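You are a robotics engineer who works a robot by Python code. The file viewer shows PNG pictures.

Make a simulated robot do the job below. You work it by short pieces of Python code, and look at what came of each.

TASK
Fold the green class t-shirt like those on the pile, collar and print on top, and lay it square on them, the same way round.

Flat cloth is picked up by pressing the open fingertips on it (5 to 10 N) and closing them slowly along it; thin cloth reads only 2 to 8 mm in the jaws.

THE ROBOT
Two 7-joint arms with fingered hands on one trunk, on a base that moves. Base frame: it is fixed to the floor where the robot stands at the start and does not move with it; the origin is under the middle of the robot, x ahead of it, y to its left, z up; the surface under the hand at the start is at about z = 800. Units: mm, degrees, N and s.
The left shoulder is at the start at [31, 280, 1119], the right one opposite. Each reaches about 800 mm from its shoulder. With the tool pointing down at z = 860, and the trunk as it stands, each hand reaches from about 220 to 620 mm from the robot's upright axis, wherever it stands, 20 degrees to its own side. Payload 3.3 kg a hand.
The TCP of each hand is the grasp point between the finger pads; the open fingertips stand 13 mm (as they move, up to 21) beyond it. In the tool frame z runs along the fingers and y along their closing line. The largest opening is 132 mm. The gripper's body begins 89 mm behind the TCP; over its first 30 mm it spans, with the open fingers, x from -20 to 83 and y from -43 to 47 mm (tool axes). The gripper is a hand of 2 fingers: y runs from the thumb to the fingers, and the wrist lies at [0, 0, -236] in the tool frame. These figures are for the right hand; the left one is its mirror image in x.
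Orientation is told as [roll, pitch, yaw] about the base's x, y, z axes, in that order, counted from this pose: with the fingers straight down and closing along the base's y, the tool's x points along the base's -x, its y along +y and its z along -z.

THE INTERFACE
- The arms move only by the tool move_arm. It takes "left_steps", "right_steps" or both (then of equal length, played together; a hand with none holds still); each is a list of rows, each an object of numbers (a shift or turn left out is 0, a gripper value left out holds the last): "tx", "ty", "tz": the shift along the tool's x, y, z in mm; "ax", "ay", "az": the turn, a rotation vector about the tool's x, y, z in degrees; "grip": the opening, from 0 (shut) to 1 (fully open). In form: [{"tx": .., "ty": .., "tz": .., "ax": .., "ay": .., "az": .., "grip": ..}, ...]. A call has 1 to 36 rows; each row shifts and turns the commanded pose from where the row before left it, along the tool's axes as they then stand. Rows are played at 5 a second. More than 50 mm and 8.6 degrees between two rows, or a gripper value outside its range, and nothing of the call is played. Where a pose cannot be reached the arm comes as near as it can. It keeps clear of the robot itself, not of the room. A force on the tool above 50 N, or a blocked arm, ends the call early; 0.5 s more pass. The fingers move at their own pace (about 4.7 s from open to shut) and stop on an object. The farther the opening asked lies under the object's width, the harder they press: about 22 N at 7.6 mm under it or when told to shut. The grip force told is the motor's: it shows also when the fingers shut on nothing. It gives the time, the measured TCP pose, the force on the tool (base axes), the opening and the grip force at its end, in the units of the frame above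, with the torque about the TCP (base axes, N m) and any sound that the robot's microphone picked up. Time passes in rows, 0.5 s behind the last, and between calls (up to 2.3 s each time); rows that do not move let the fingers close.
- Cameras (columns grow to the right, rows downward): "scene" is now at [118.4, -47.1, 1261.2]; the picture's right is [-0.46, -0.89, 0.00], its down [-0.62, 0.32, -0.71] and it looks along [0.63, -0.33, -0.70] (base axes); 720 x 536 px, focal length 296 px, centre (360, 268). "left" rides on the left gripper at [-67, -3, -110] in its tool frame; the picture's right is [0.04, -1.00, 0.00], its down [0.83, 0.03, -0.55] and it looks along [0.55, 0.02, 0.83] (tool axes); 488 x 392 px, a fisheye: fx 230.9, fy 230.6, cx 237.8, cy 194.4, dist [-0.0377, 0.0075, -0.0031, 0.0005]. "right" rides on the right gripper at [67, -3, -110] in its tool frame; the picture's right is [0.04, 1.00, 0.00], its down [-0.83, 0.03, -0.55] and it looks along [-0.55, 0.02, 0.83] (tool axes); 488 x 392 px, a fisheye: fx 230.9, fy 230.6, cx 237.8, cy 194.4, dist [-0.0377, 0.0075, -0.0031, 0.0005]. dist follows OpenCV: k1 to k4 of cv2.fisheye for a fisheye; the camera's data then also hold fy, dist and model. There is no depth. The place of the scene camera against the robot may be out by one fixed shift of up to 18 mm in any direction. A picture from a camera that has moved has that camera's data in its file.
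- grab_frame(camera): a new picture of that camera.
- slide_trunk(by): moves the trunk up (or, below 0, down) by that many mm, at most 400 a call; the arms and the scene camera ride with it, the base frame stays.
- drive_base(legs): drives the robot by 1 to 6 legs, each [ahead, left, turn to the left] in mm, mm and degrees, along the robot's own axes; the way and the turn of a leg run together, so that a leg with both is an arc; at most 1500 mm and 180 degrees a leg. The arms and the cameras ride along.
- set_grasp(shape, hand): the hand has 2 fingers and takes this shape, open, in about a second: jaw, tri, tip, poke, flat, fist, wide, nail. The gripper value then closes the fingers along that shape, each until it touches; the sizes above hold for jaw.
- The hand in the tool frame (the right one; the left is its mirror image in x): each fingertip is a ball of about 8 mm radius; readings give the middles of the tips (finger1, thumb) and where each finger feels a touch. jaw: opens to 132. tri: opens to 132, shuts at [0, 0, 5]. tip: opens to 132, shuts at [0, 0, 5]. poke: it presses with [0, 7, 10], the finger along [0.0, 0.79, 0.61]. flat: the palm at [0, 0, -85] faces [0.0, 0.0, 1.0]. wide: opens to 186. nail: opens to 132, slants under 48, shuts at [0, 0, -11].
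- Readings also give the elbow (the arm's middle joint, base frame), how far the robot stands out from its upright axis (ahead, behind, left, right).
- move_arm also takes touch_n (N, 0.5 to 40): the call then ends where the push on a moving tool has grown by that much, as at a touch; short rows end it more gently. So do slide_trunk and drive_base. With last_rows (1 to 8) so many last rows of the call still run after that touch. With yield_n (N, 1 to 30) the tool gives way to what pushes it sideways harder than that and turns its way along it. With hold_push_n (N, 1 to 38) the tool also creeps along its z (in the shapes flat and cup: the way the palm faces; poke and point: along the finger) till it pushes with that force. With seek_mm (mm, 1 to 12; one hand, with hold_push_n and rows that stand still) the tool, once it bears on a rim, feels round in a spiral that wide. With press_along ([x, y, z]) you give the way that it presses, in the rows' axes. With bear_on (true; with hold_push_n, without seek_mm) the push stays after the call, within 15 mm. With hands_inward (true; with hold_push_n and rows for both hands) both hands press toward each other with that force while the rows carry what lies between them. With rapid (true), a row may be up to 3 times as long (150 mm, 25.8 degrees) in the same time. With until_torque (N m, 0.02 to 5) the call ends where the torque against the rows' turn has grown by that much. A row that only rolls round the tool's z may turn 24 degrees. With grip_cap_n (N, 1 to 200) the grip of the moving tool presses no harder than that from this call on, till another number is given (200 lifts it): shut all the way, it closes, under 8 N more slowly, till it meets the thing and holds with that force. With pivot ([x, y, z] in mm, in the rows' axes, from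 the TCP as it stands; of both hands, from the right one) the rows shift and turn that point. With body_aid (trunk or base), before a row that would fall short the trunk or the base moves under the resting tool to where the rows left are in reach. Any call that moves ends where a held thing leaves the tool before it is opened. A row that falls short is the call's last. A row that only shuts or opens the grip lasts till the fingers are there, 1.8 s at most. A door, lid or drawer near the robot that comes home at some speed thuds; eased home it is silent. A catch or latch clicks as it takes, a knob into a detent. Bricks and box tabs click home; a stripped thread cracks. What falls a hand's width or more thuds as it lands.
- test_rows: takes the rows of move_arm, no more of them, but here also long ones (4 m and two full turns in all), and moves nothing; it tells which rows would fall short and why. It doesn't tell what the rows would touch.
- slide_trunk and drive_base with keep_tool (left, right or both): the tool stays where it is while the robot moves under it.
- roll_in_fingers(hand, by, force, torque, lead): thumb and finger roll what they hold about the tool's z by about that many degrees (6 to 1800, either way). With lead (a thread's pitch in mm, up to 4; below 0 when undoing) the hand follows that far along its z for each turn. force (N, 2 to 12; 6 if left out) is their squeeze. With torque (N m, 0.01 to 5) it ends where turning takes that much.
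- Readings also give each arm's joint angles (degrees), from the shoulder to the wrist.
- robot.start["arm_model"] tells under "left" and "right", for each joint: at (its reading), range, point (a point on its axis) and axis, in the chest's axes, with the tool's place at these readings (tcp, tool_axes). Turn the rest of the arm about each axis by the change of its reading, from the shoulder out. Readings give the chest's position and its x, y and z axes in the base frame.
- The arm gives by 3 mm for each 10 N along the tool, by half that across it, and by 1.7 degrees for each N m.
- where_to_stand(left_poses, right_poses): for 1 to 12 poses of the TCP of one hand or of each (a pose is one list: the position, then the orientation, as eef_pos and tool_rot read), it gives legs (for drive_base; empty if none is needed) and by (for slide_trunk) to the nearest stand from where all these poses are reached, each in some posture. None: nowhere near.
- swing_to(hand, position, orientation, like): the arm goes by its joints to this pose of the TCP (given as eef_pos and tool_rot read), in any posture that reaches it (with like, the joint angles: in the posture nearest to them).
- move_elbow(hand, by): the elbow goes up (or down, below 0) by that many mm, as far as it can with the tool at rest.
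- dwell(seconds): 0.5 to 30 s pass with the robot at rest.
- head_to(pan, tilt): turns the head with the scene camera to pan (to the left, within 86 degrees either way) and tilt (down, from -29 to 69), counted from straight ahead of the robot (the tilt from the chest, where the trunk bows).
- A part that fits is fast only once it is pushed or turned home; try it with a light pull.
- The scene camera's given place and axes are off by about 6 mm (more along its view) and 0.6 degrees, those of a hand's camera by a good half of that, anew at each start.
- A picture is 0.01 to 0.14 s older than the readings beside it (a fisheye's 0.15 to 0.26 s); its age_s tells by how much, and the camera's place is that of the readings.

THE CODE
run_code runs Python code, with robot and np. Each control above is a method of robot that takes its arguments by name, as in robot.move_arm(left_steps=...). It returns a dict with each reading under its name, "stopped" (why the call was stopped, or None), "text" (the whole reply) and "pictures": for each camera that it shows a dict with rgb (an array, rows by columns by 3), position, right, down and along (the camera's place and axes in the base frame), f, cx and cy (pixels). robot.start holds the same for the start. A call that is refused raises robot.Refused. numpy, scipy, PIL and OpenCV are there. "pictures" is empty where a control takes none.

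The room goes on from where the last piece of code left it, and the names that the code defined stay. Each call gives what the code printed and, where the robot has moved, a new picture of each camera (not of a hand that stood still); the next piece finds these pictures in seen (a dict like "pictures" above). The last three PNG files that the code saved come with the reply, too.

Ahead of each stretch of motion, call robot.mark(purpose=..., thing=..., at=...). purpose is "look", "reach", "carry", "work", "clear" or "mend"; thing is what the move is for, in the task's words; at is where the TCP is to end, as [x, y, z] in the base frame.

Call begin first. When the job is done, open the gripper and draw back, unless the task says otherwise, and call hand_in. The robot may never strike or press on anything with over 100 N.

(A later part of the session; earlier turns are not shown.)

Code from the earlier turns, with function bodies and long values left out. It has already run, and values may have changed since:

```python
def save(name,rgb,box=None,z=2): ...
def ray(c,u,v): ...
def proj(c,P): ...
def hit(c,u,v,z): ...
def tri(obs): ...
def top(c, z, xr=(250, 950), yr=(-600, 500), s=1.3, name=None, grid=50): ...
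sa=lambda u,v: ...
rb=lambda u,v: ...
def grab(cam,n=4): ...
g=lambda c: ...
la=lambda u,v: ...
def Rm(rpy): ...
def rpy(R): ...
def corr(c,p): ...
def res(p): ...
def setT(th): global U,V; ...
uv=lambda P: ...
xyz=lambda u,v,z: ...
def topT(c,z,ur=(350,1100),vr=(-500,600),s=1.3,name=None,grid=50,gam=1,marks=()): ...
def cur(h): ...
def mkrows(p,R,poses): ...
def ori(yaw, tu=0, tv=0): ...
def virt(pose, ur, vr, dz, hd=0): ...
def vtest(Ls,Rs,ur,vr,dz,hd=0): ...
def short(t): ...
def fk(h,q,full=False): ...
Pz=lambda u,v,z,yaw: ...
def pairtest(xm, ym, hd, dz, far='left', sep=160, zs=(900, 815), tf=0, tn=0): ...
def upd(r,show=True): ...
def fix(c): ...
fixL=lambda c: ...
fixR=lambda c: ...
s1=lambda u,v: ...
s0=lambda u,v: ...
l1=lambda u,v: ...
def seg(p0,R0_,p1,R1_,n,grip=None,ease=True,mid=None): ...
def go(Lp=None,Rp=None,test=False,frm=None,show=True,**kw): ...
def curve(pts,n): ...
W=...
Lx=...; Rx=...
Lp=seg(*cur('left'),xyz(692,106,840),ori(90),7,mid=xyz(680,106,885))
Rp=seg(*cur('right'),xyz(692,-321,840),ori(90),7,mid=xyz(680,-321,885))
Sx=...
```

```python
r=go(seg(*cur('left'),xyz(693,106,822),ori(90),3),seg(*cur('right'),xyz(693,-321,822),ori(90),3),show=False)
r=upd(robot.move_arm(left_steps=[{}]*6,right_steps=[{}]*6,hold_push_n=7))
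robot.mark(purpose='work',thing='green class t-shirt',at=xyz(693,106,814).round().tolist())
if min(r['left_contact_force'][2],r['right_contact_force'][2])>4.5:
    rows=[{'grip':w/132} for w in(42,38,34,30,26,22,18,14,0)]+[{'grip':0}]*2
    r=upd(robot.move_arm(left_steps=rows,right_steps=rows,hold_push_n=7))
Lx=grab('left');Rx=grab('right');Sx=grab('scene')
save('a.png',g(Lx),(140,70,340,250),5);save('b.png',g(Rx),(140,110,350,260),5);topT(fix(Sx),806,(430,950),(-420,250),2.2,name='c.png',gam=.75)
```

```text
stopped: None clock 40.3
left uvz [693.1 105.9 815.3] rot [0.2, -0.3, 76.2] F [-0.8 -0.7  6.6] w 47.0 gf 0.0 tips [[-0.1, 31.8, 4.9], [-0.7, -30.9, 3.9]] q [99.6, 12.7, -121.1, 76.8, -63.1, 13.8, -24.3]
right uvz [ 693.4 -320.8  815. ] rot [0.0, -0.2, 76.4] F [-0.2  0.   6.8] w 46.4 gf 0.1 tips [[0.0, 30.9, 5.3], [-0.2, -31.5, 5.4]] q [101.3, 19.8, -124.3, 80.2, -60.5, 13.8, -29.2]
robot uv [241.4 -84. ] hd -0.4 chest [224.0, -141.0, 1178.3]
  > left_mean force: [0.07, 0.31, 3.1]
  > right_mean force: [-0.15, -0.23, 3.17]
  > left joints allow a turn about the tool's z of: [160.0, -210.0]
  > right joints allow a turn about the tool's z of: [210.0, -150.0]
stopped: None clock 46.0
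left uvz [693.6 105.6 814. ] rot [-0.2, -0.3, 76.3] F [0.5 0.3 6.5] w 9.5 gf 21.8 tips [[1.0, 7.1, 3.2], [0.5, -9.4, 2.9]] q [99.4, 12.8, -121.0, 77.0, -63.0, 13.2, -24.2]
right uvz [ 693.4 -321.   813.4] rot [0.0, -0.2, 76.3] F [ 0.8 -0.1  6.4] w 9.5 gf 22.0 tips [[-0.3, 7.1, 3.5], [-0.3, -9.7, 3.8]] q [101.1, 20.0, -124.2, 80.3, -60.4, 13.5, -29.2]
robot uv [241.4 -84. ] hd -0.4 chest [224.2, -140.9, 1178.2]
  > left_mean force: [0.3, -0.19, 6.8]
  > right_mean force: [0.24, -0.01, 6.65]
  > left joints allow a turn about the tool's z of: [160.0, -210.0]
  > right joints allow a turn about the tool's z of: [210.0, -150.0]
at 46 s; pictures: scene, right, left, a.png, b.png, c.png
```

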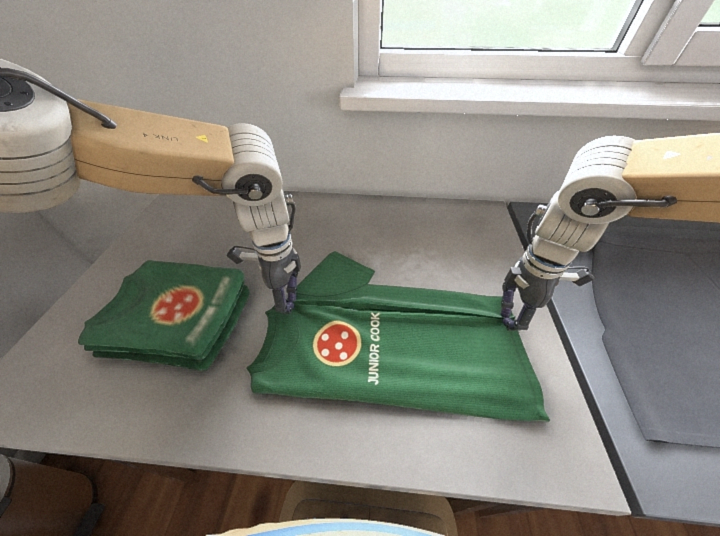

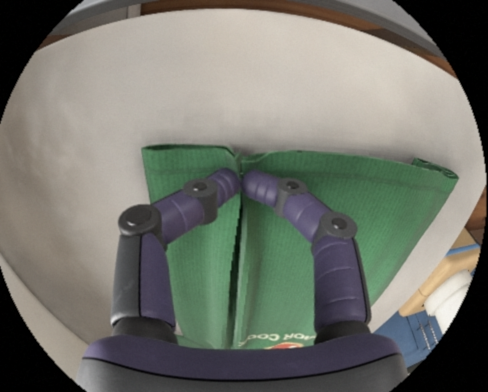

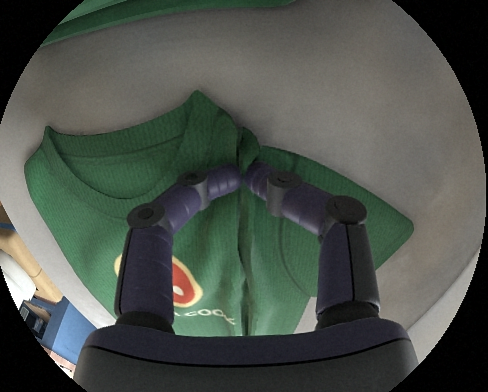

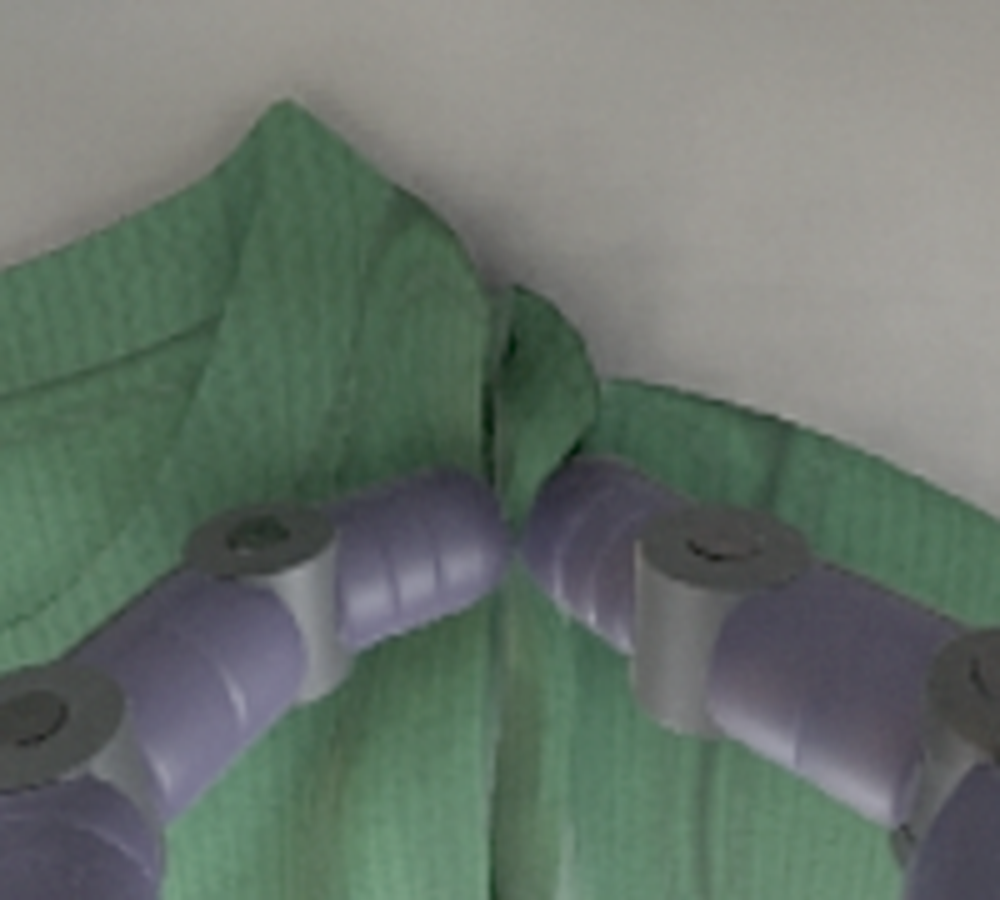

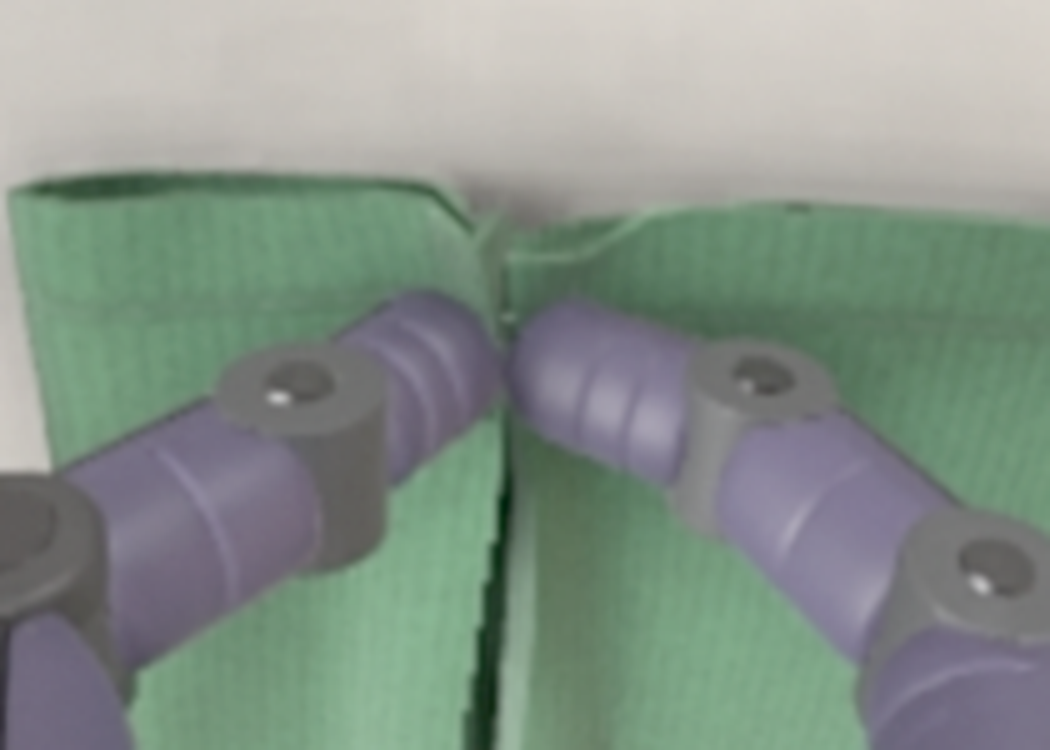

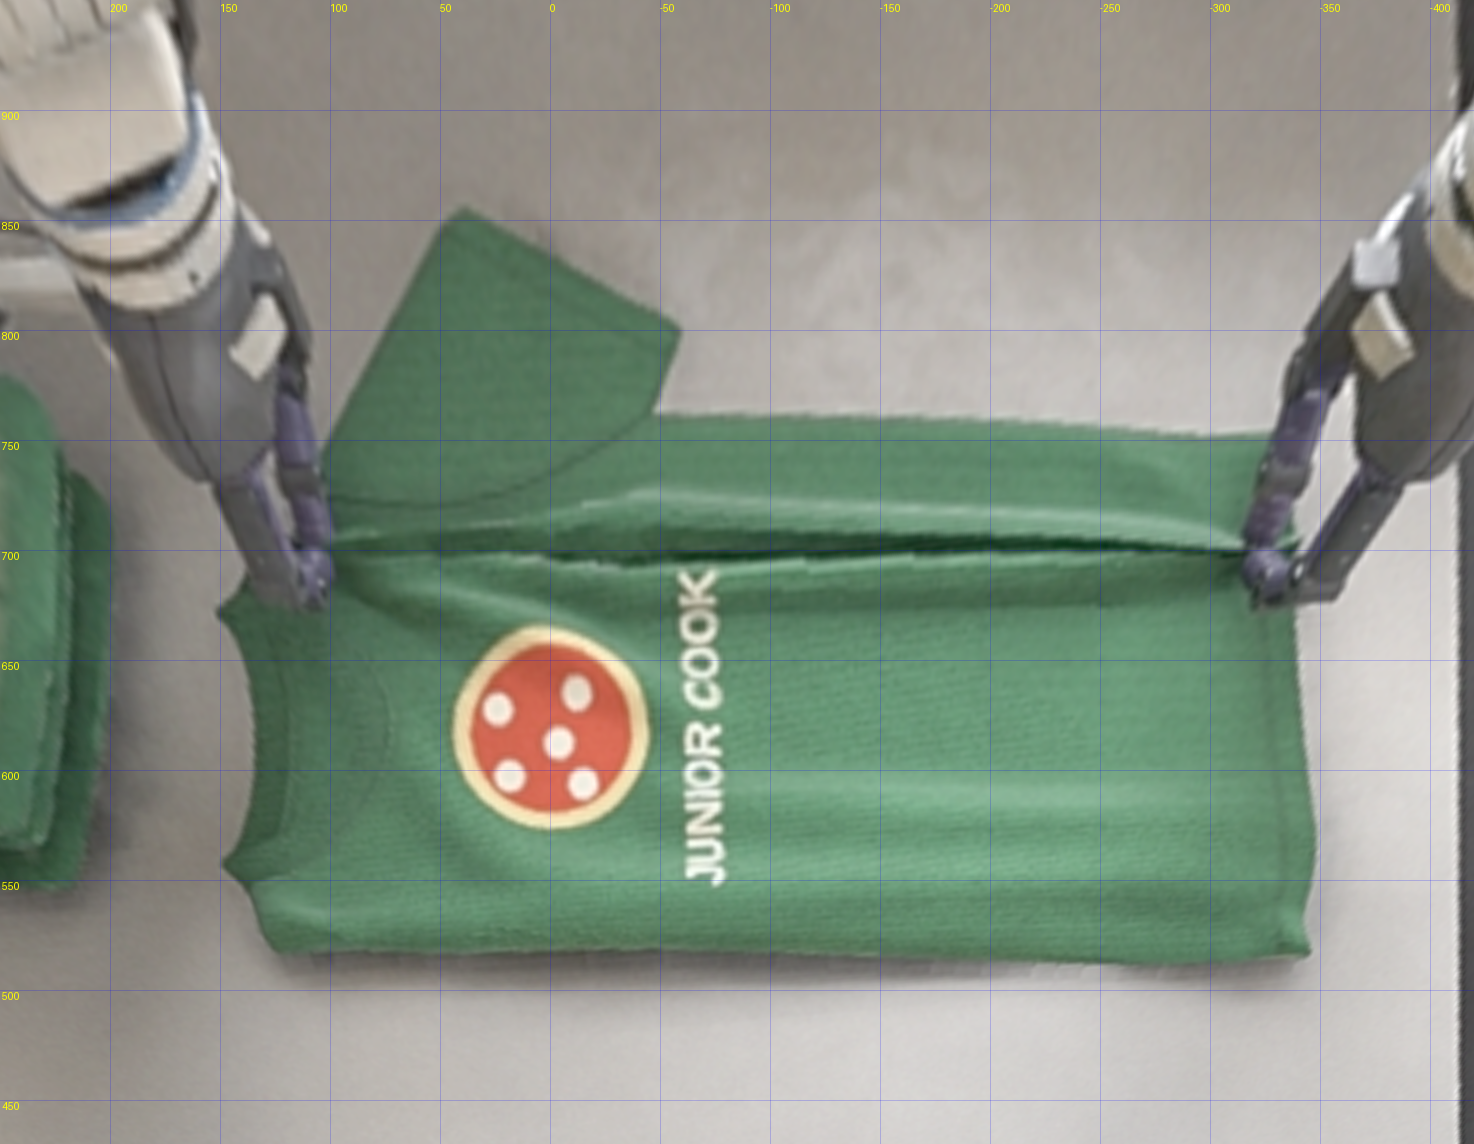

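```python
W=[(693,0,814,0),(684,0,838,0),(650,0,872,0),(615,0,897,-2)]
C=curve(W,7)
Lp=[(xyz(u,107,z),ori(90,t),None) for u,_,z,t in C];Rp=[(xyz(u,-322.5,z),ori(90,t),None) for u,_,z,t in C]
if 'every row' in go(Lp,Rp,test=True):
    robot.mark(purpose='work',thing='green class t-shirt',at=xyz(508,107,978).round().tolist())
    r=go(Lp,Rp)
    Lx=grab('left');Rx=grab('right');Sx=grab('scene')
    save('a.png',g(Lx),(100,60,400,340),3.5);save('b.png',g(Rx),(120,80,400,340),3.5);save('c.png',g(Sx),(210,230,600,450),4)
```

```text
every row is in reach
stopped: None clock 48.0
left uvz [614.8 107.  895.3] rot [2.2, 0.3, 76.0] F [ 0.4 -0.5 -0.1] w 9.4 gf 22.1 tips [[1.0, 7.1, 3.2], [0.5, -9.4, 2.9]] q [110.0, 23.0, -111.3, 105.5, -72.1, 14.5, -8.6]
right uvz [ 614.7 -321.7  893.7] rot [2.0, 0.4, 75.8] F [ 0.4  0.7 -0.1] w 9.5 gf 21.9 tips [[-0.3, 7.1, 3.5], [-0.3, -9.7, 3.8]] q [112.8, 29.7, -116.2, 108.2, -70.6, 14.1, -13.6]
robot uv [241.4 -84. ] hd -0.4 chest [224.6, -141.1, 1178.1]
  > left joints allow a turn about the tool's z of: [170.0, -180.0]
  > right joints allow a turn about the tool's z of: [190.0, -160.0]
at 49 s; pictures: scene, right, left, a.png, b.png, c.png
```

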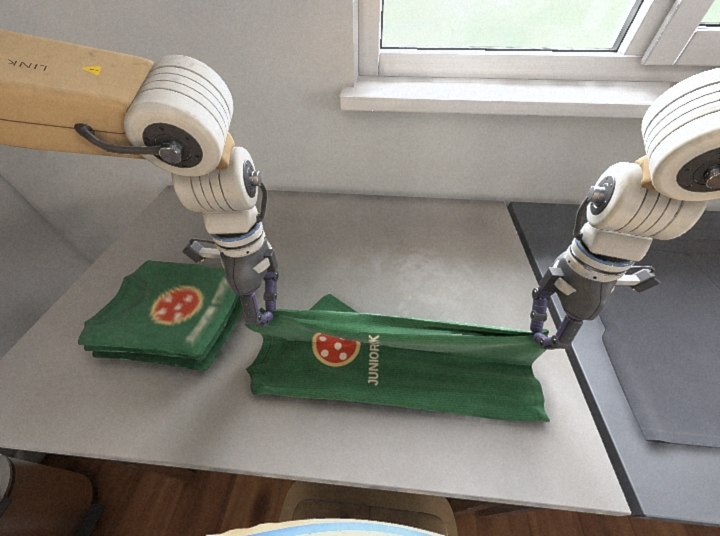

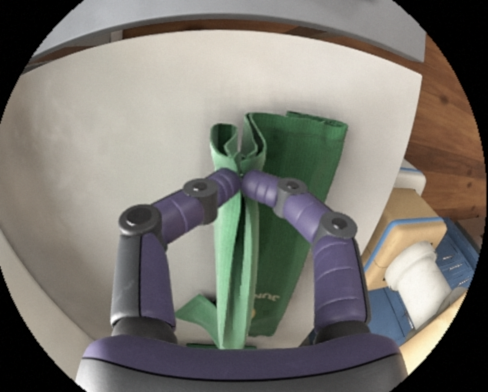

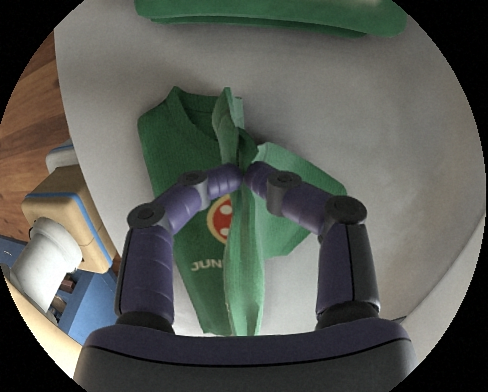

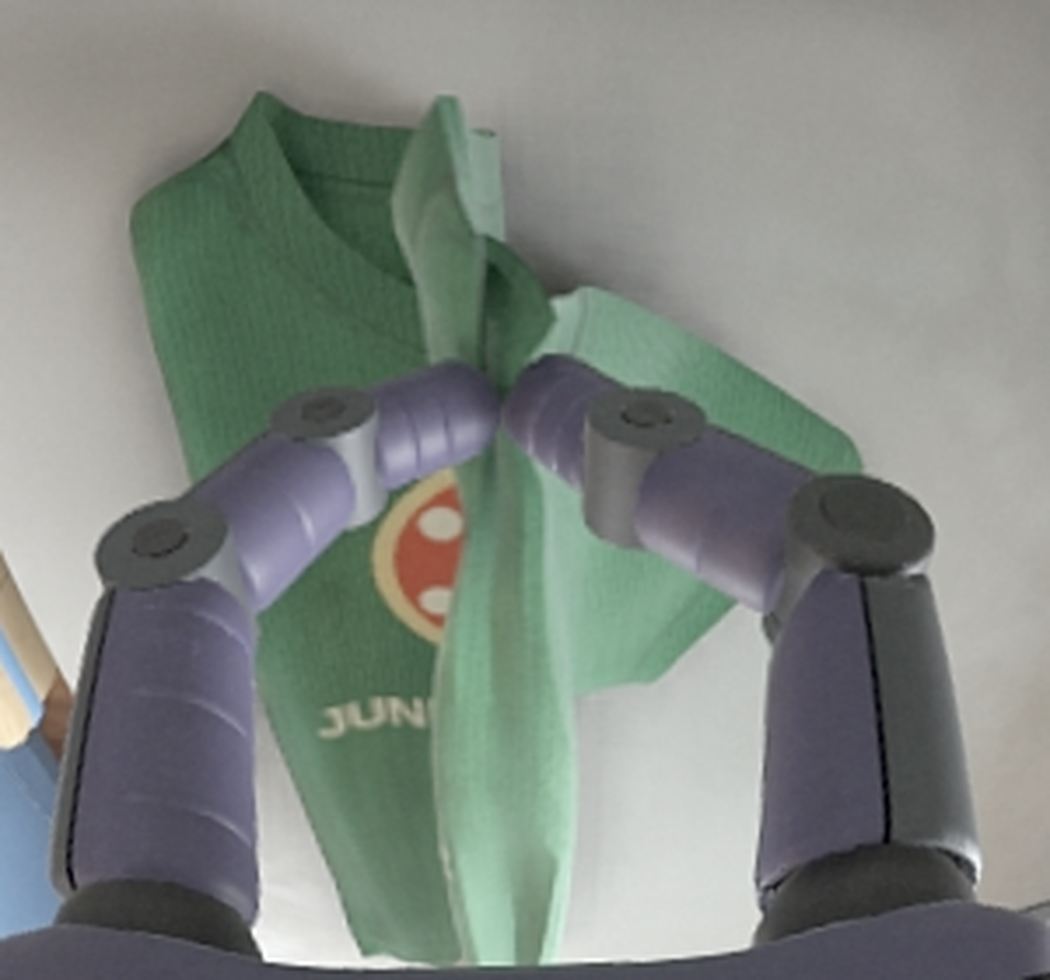

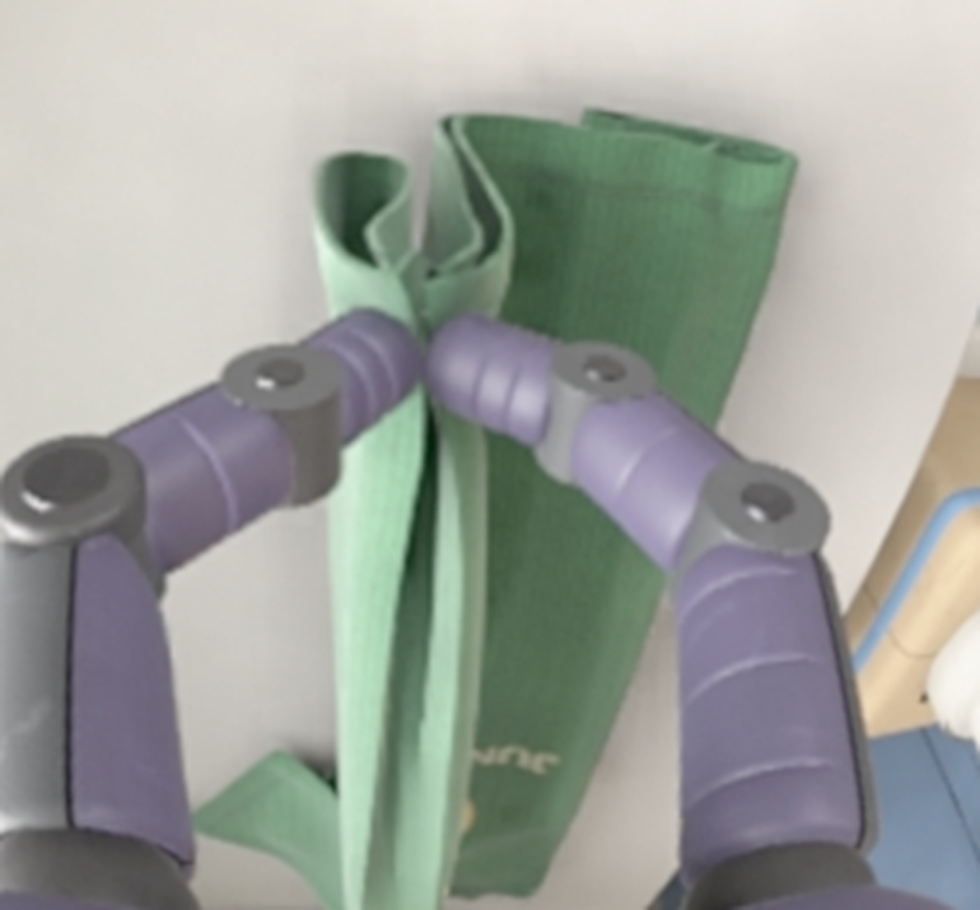

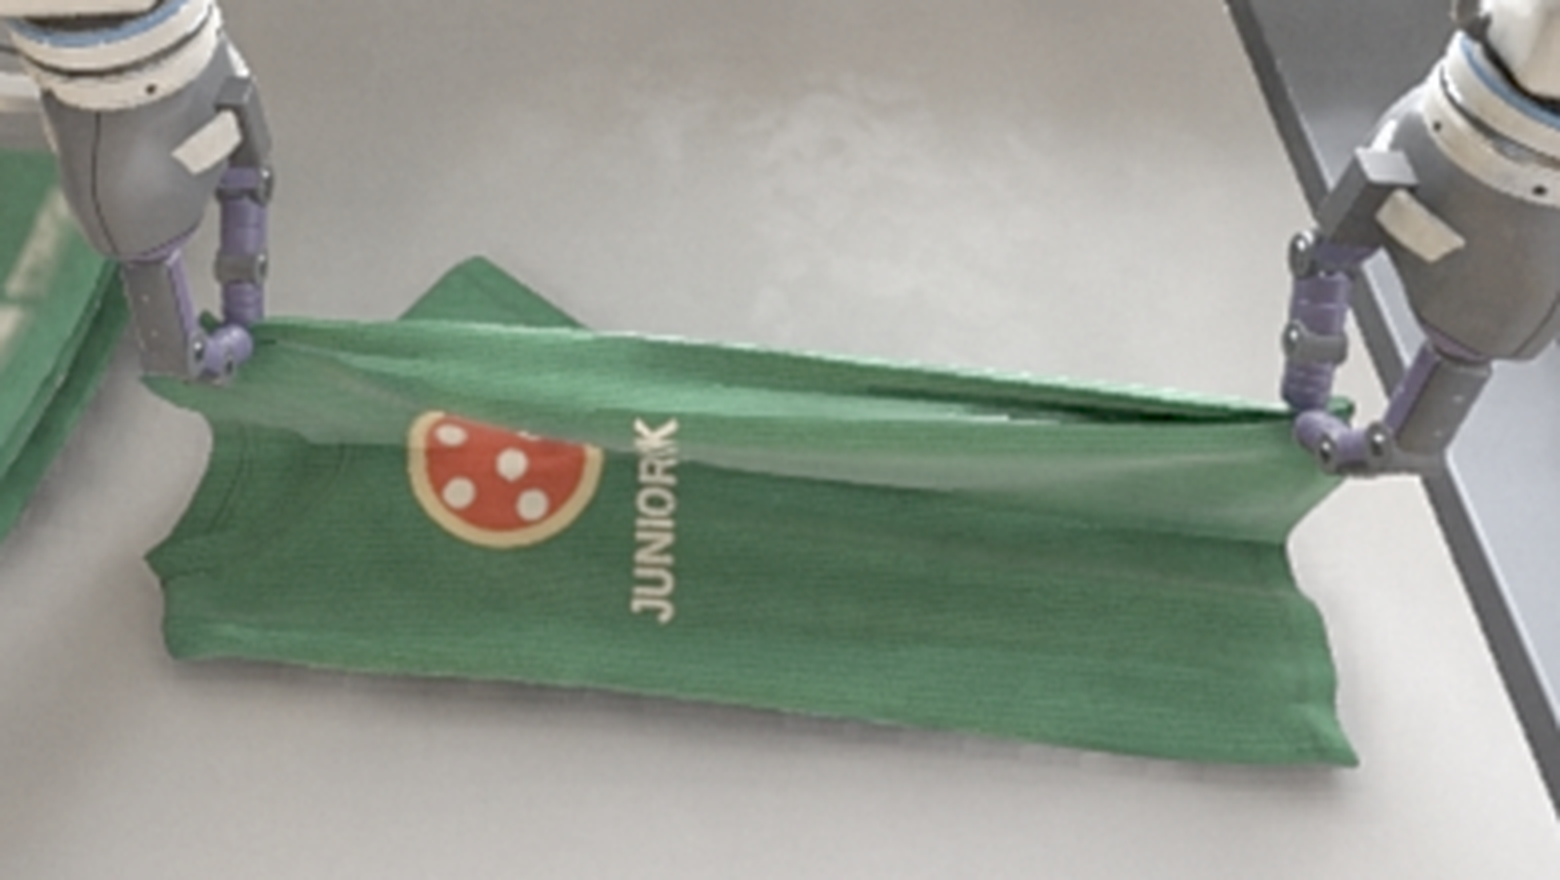

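```python
W=[(615,0,896,-2),(585,0,932,-4),(550,0,962,-6),(518,0,982,-8)]
C=curve(W,8)
Lp=[(xyz(u,107,z),ori(90,t),None) for u,_,z,t in C];Rp=[(xyz(u,-322.5,z),ori(90,t),None) for u,_,z,t in C]
if 'every row' in go(Lp,Rp,test=True):
    r=go(Lp,Rp)
    Lx=grab('left');Rx=grab('right');Sx=grab('scene')
    save('a.png',g(Lx),(130,60,370,340),3.5);save('b.png',g(Rx),(130,70,370,350),3.5);save('c.png',g(Sx),(150,300,700,500),2.8)
```

```text
every row is in reach
stopped: None clock 53.3
left uvz [518.4 107.4 981.4] rot [7.7, -0.2, 76.0] F [ 0.2 -0.5 -0.1] w 9.2 gf 21.9 tips [[1.0, 7.1, 3.2], [0.5, -9.4, 2.9]] q [127.5, 27.0, -107.8, 126.7, -69.1, 32.3, 9.7]
right uvz [ 517.6 -323.4  982.1] rot [7.7, 0.0, 76.0] F [ 0.1  0.8 -0.3] w 9.4 gf 22.3 tips [[-0.3, 7.1, 3.5], [-0.3, -9.7, 3.8]] q [132.6, 35.3, -115.2, 129.7, -68.8, 32.6, 1.7]
robot uv [241.4 -84. ] hd -0.4 chest [223.5, -140.9, 1178.5]
  > left joints allow a turn about the tool's z of: [180.0, -160.0]
  > right joints allow a turn about the tool's z of: [170.0, -170.0]
at 54 s; pictures: scene, right, left, a.png, b.png, c.png
```

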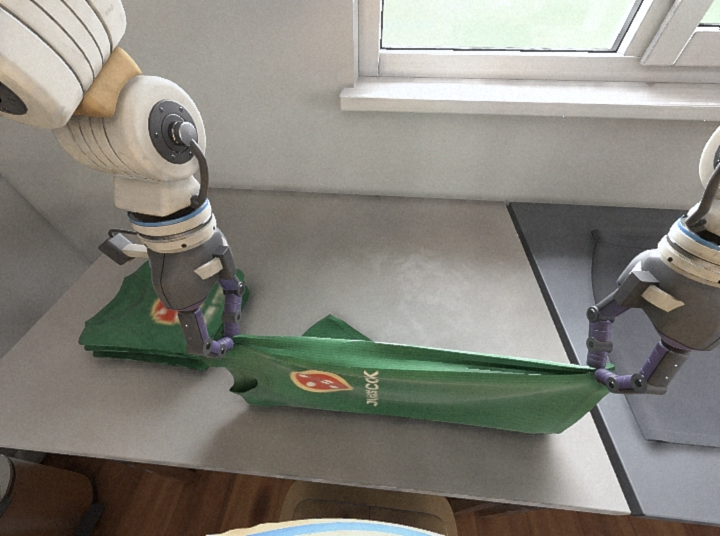

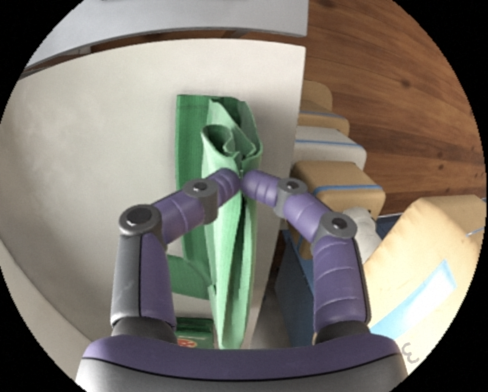

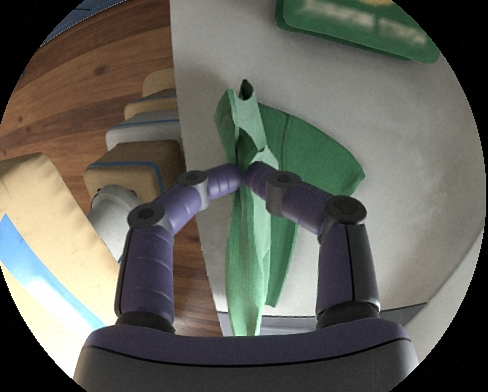

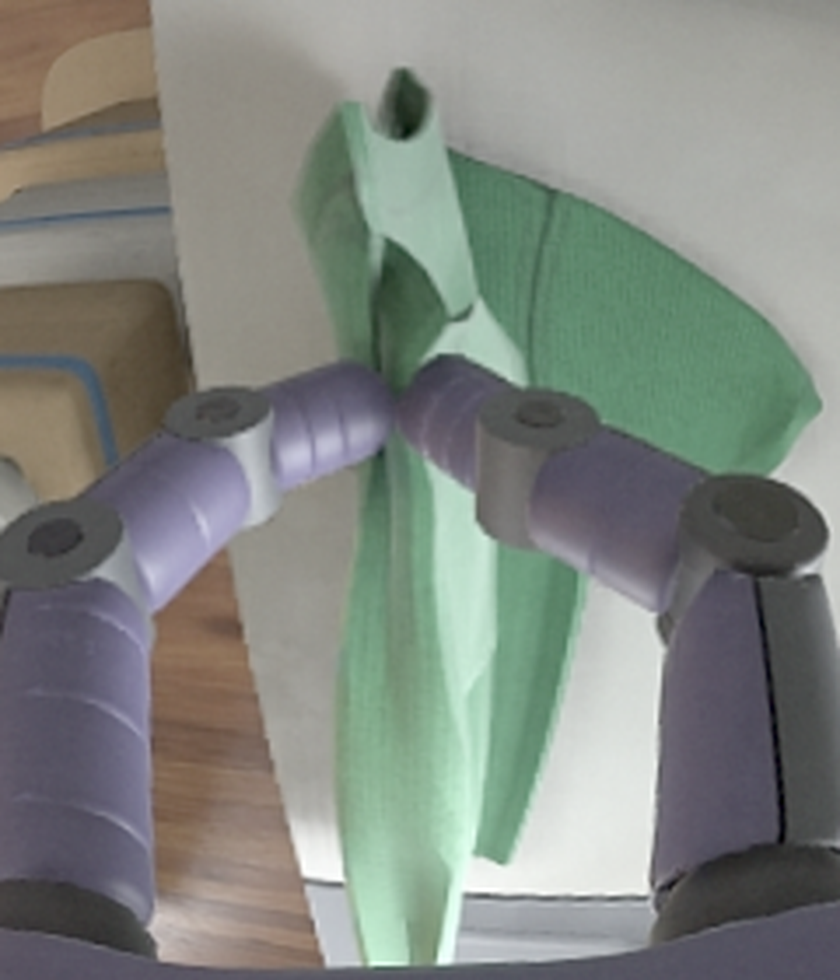

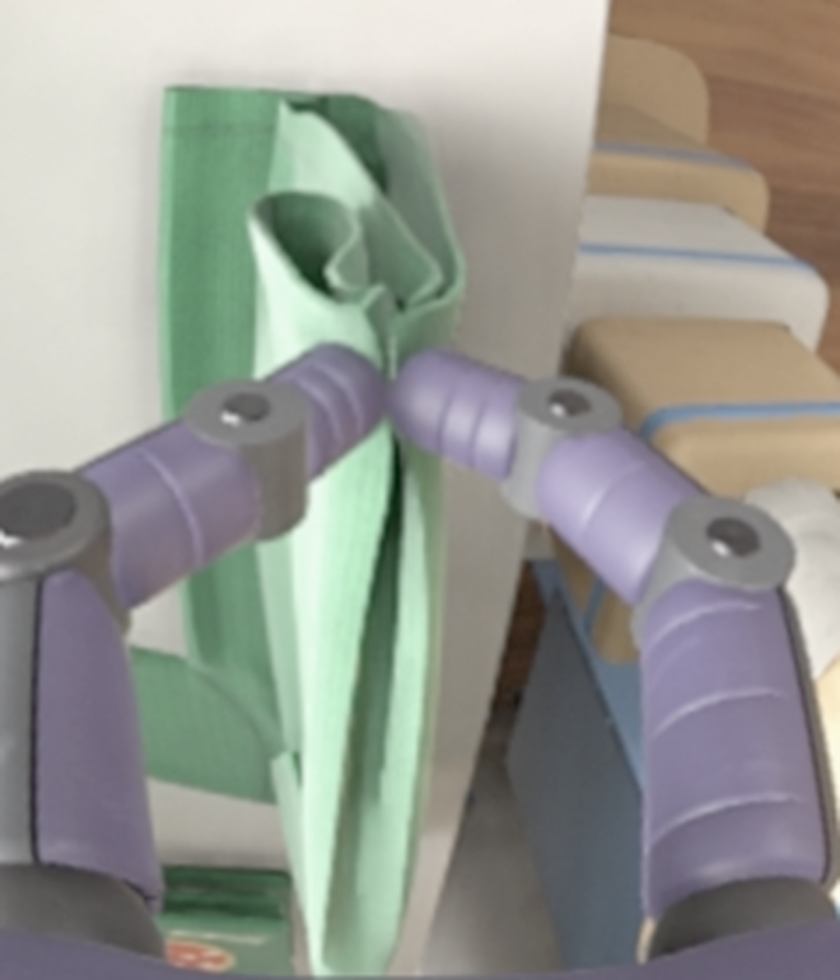

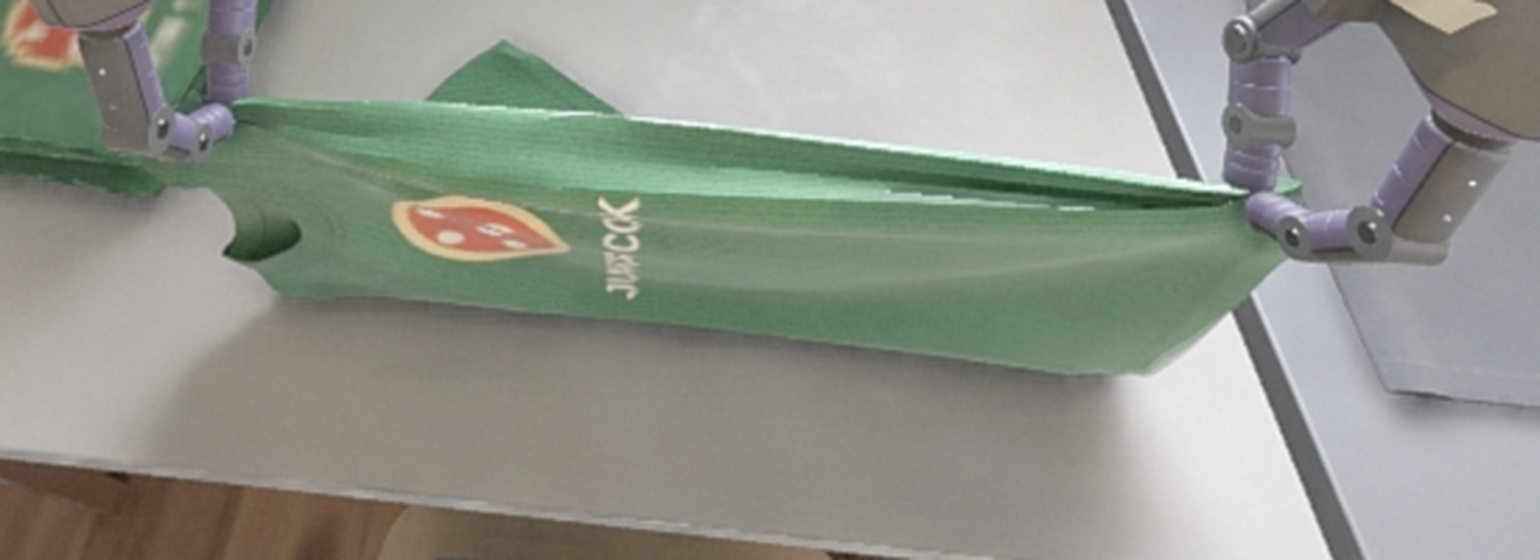

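```python
topT(fixR(Rx),805,(430,720),(-400,150),2.6,name='a.png',gam=.75,grid=25);topT(fixL(Lx),805,(430,720),(-350,200),2.6,name='b.png',gam=.75,grid=25)
```

```text
at 54 s; pictures: a.png, b.png
```

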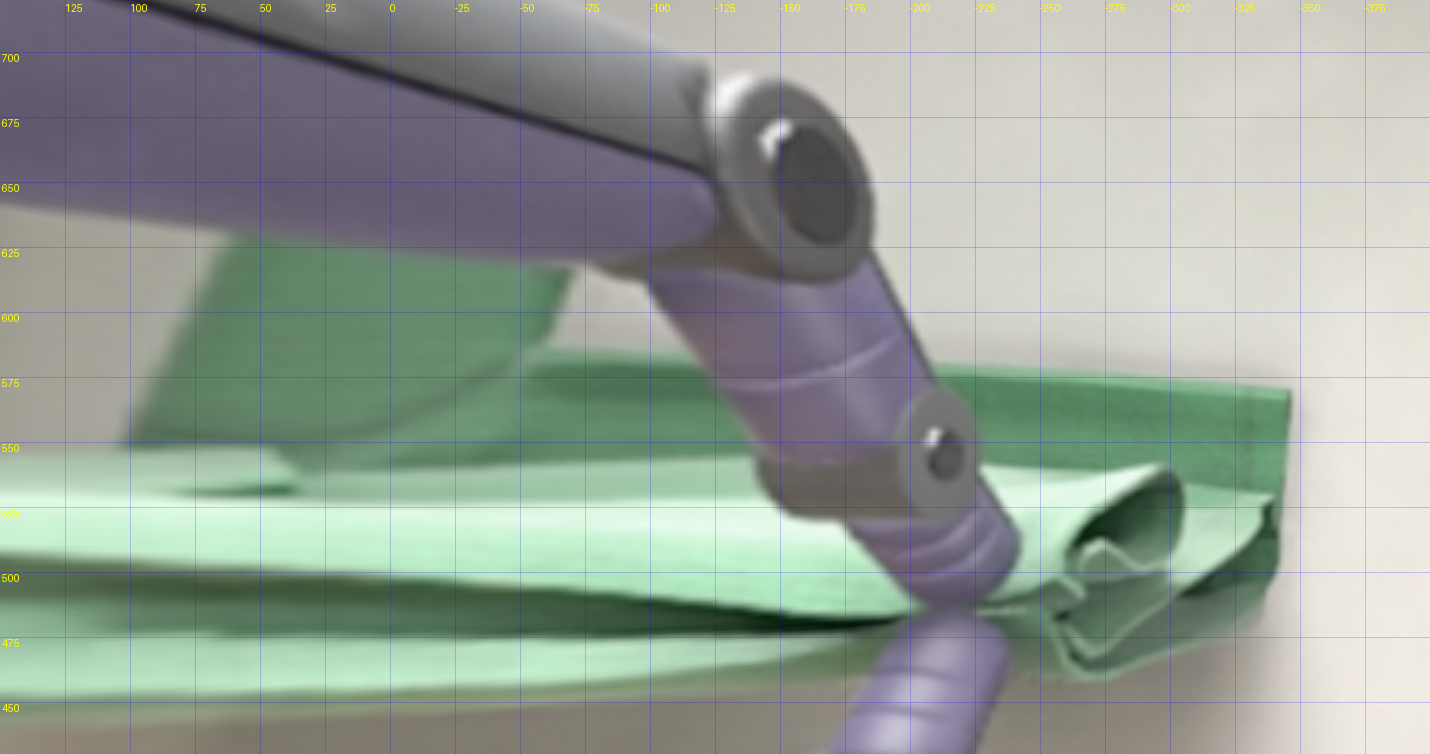

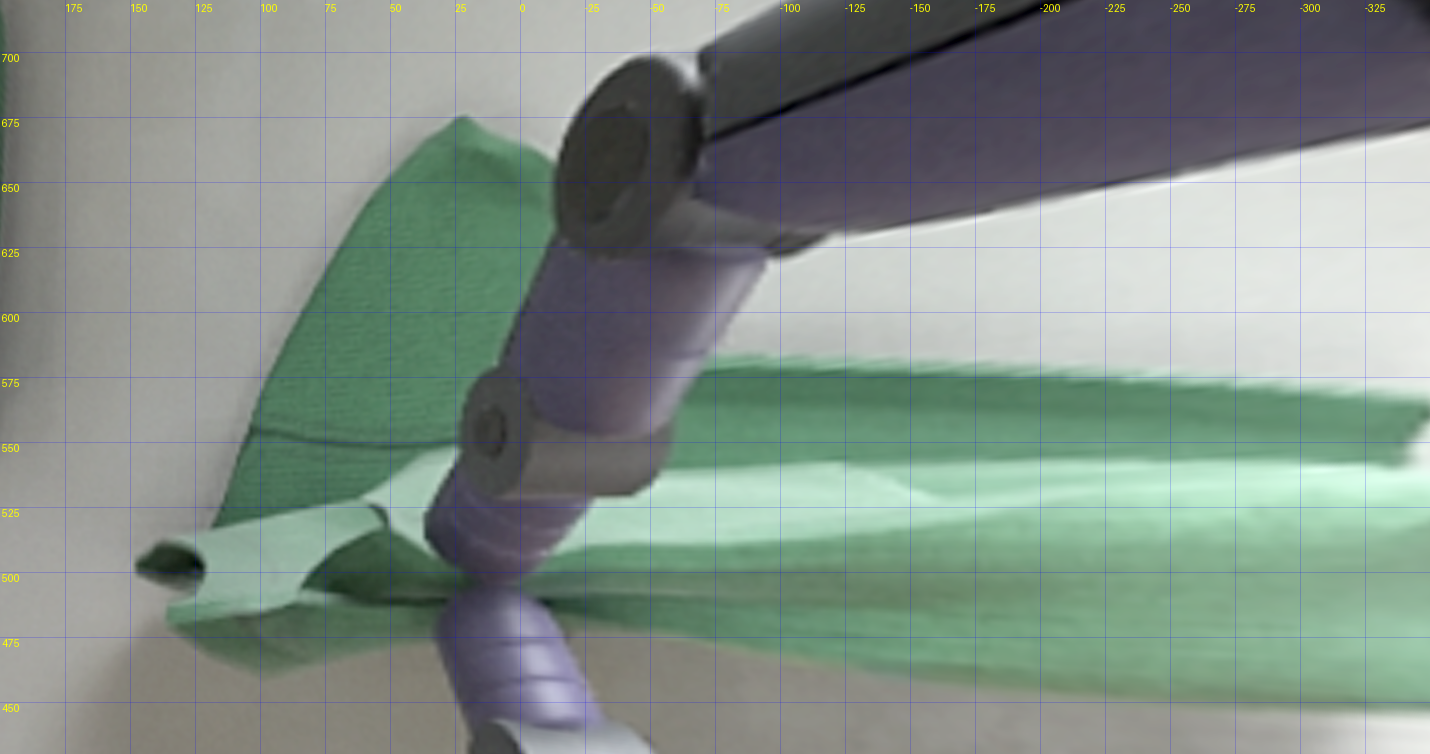

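```python
W=[(518,0,982,-8),(529,0,964,-11),(559,0,935,-15),(594,0,903,-18),(631,0,874,-20),(668,0,851,-18),(697,0,835,-15),(716,0,826,-12)]
C=curve(W,20)
Lp=[(xyz(u,107,z),ori(90,t),None) for u,_,z,t in C];Rp=[(xyz(u,-322.5,z),ori(90,t),None) for u,_,z,t in C]
if 'every row' in go(Lp,Rp,test=True):
    robot.mark(purpose='work',thing='green class t-shirt',at=xyz(716,107,826).round().tolist())
    r=go(Lp,Rp)
    Lx=grab('left');Rx=grab('right');Sx=grab('scene')
    save('a.png',g(Lx),(50,60,330,340),3.5);save('b.png',g(Rx),(190,90,470,350),3.5);topT(fix(Sx),810,(450,850),(-420,250),2.2,name='c.png',gam=.75)
```

```text
every row is in reach
stopped: None clock 59.8
left uvz [715.4 106.6 825. ] rot [12.2, -0.1, 75.7] F [ 0.2 -0.1  0.1] w 8.8 gf 22.0 tips [[1.0, 7.1, 3.2], [0.5, -9.4, 2.9]] q [96.7, -5.9, -143.9, 39.8, -62.3, 52.3, -39.3]
right uvz [ 715.5 -321.1  825.2] rot [12.3, -0.3, 76.2] F [-0.3  0.2 -0.1] w 9.2 gf 21.7 tips [[-0.3, 7.1, 3.5], [-0.3, -9.7, 3.8]] q [97.6, 1.0, -142.3, 43.1, -63.5, 49.4, -44.7]
robot uv [241.4 -84. ] hd -0.4 chest [225.6, -141.4, 1178.7]
  > left joints allow a turn about the tool's z of: [140.0, -220.0]
  > right joints allow a turn about the tool's z of: [230.0, -130.0]
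at 60 s; pictures: scene, right, left, a.png, b.png, c.png
```

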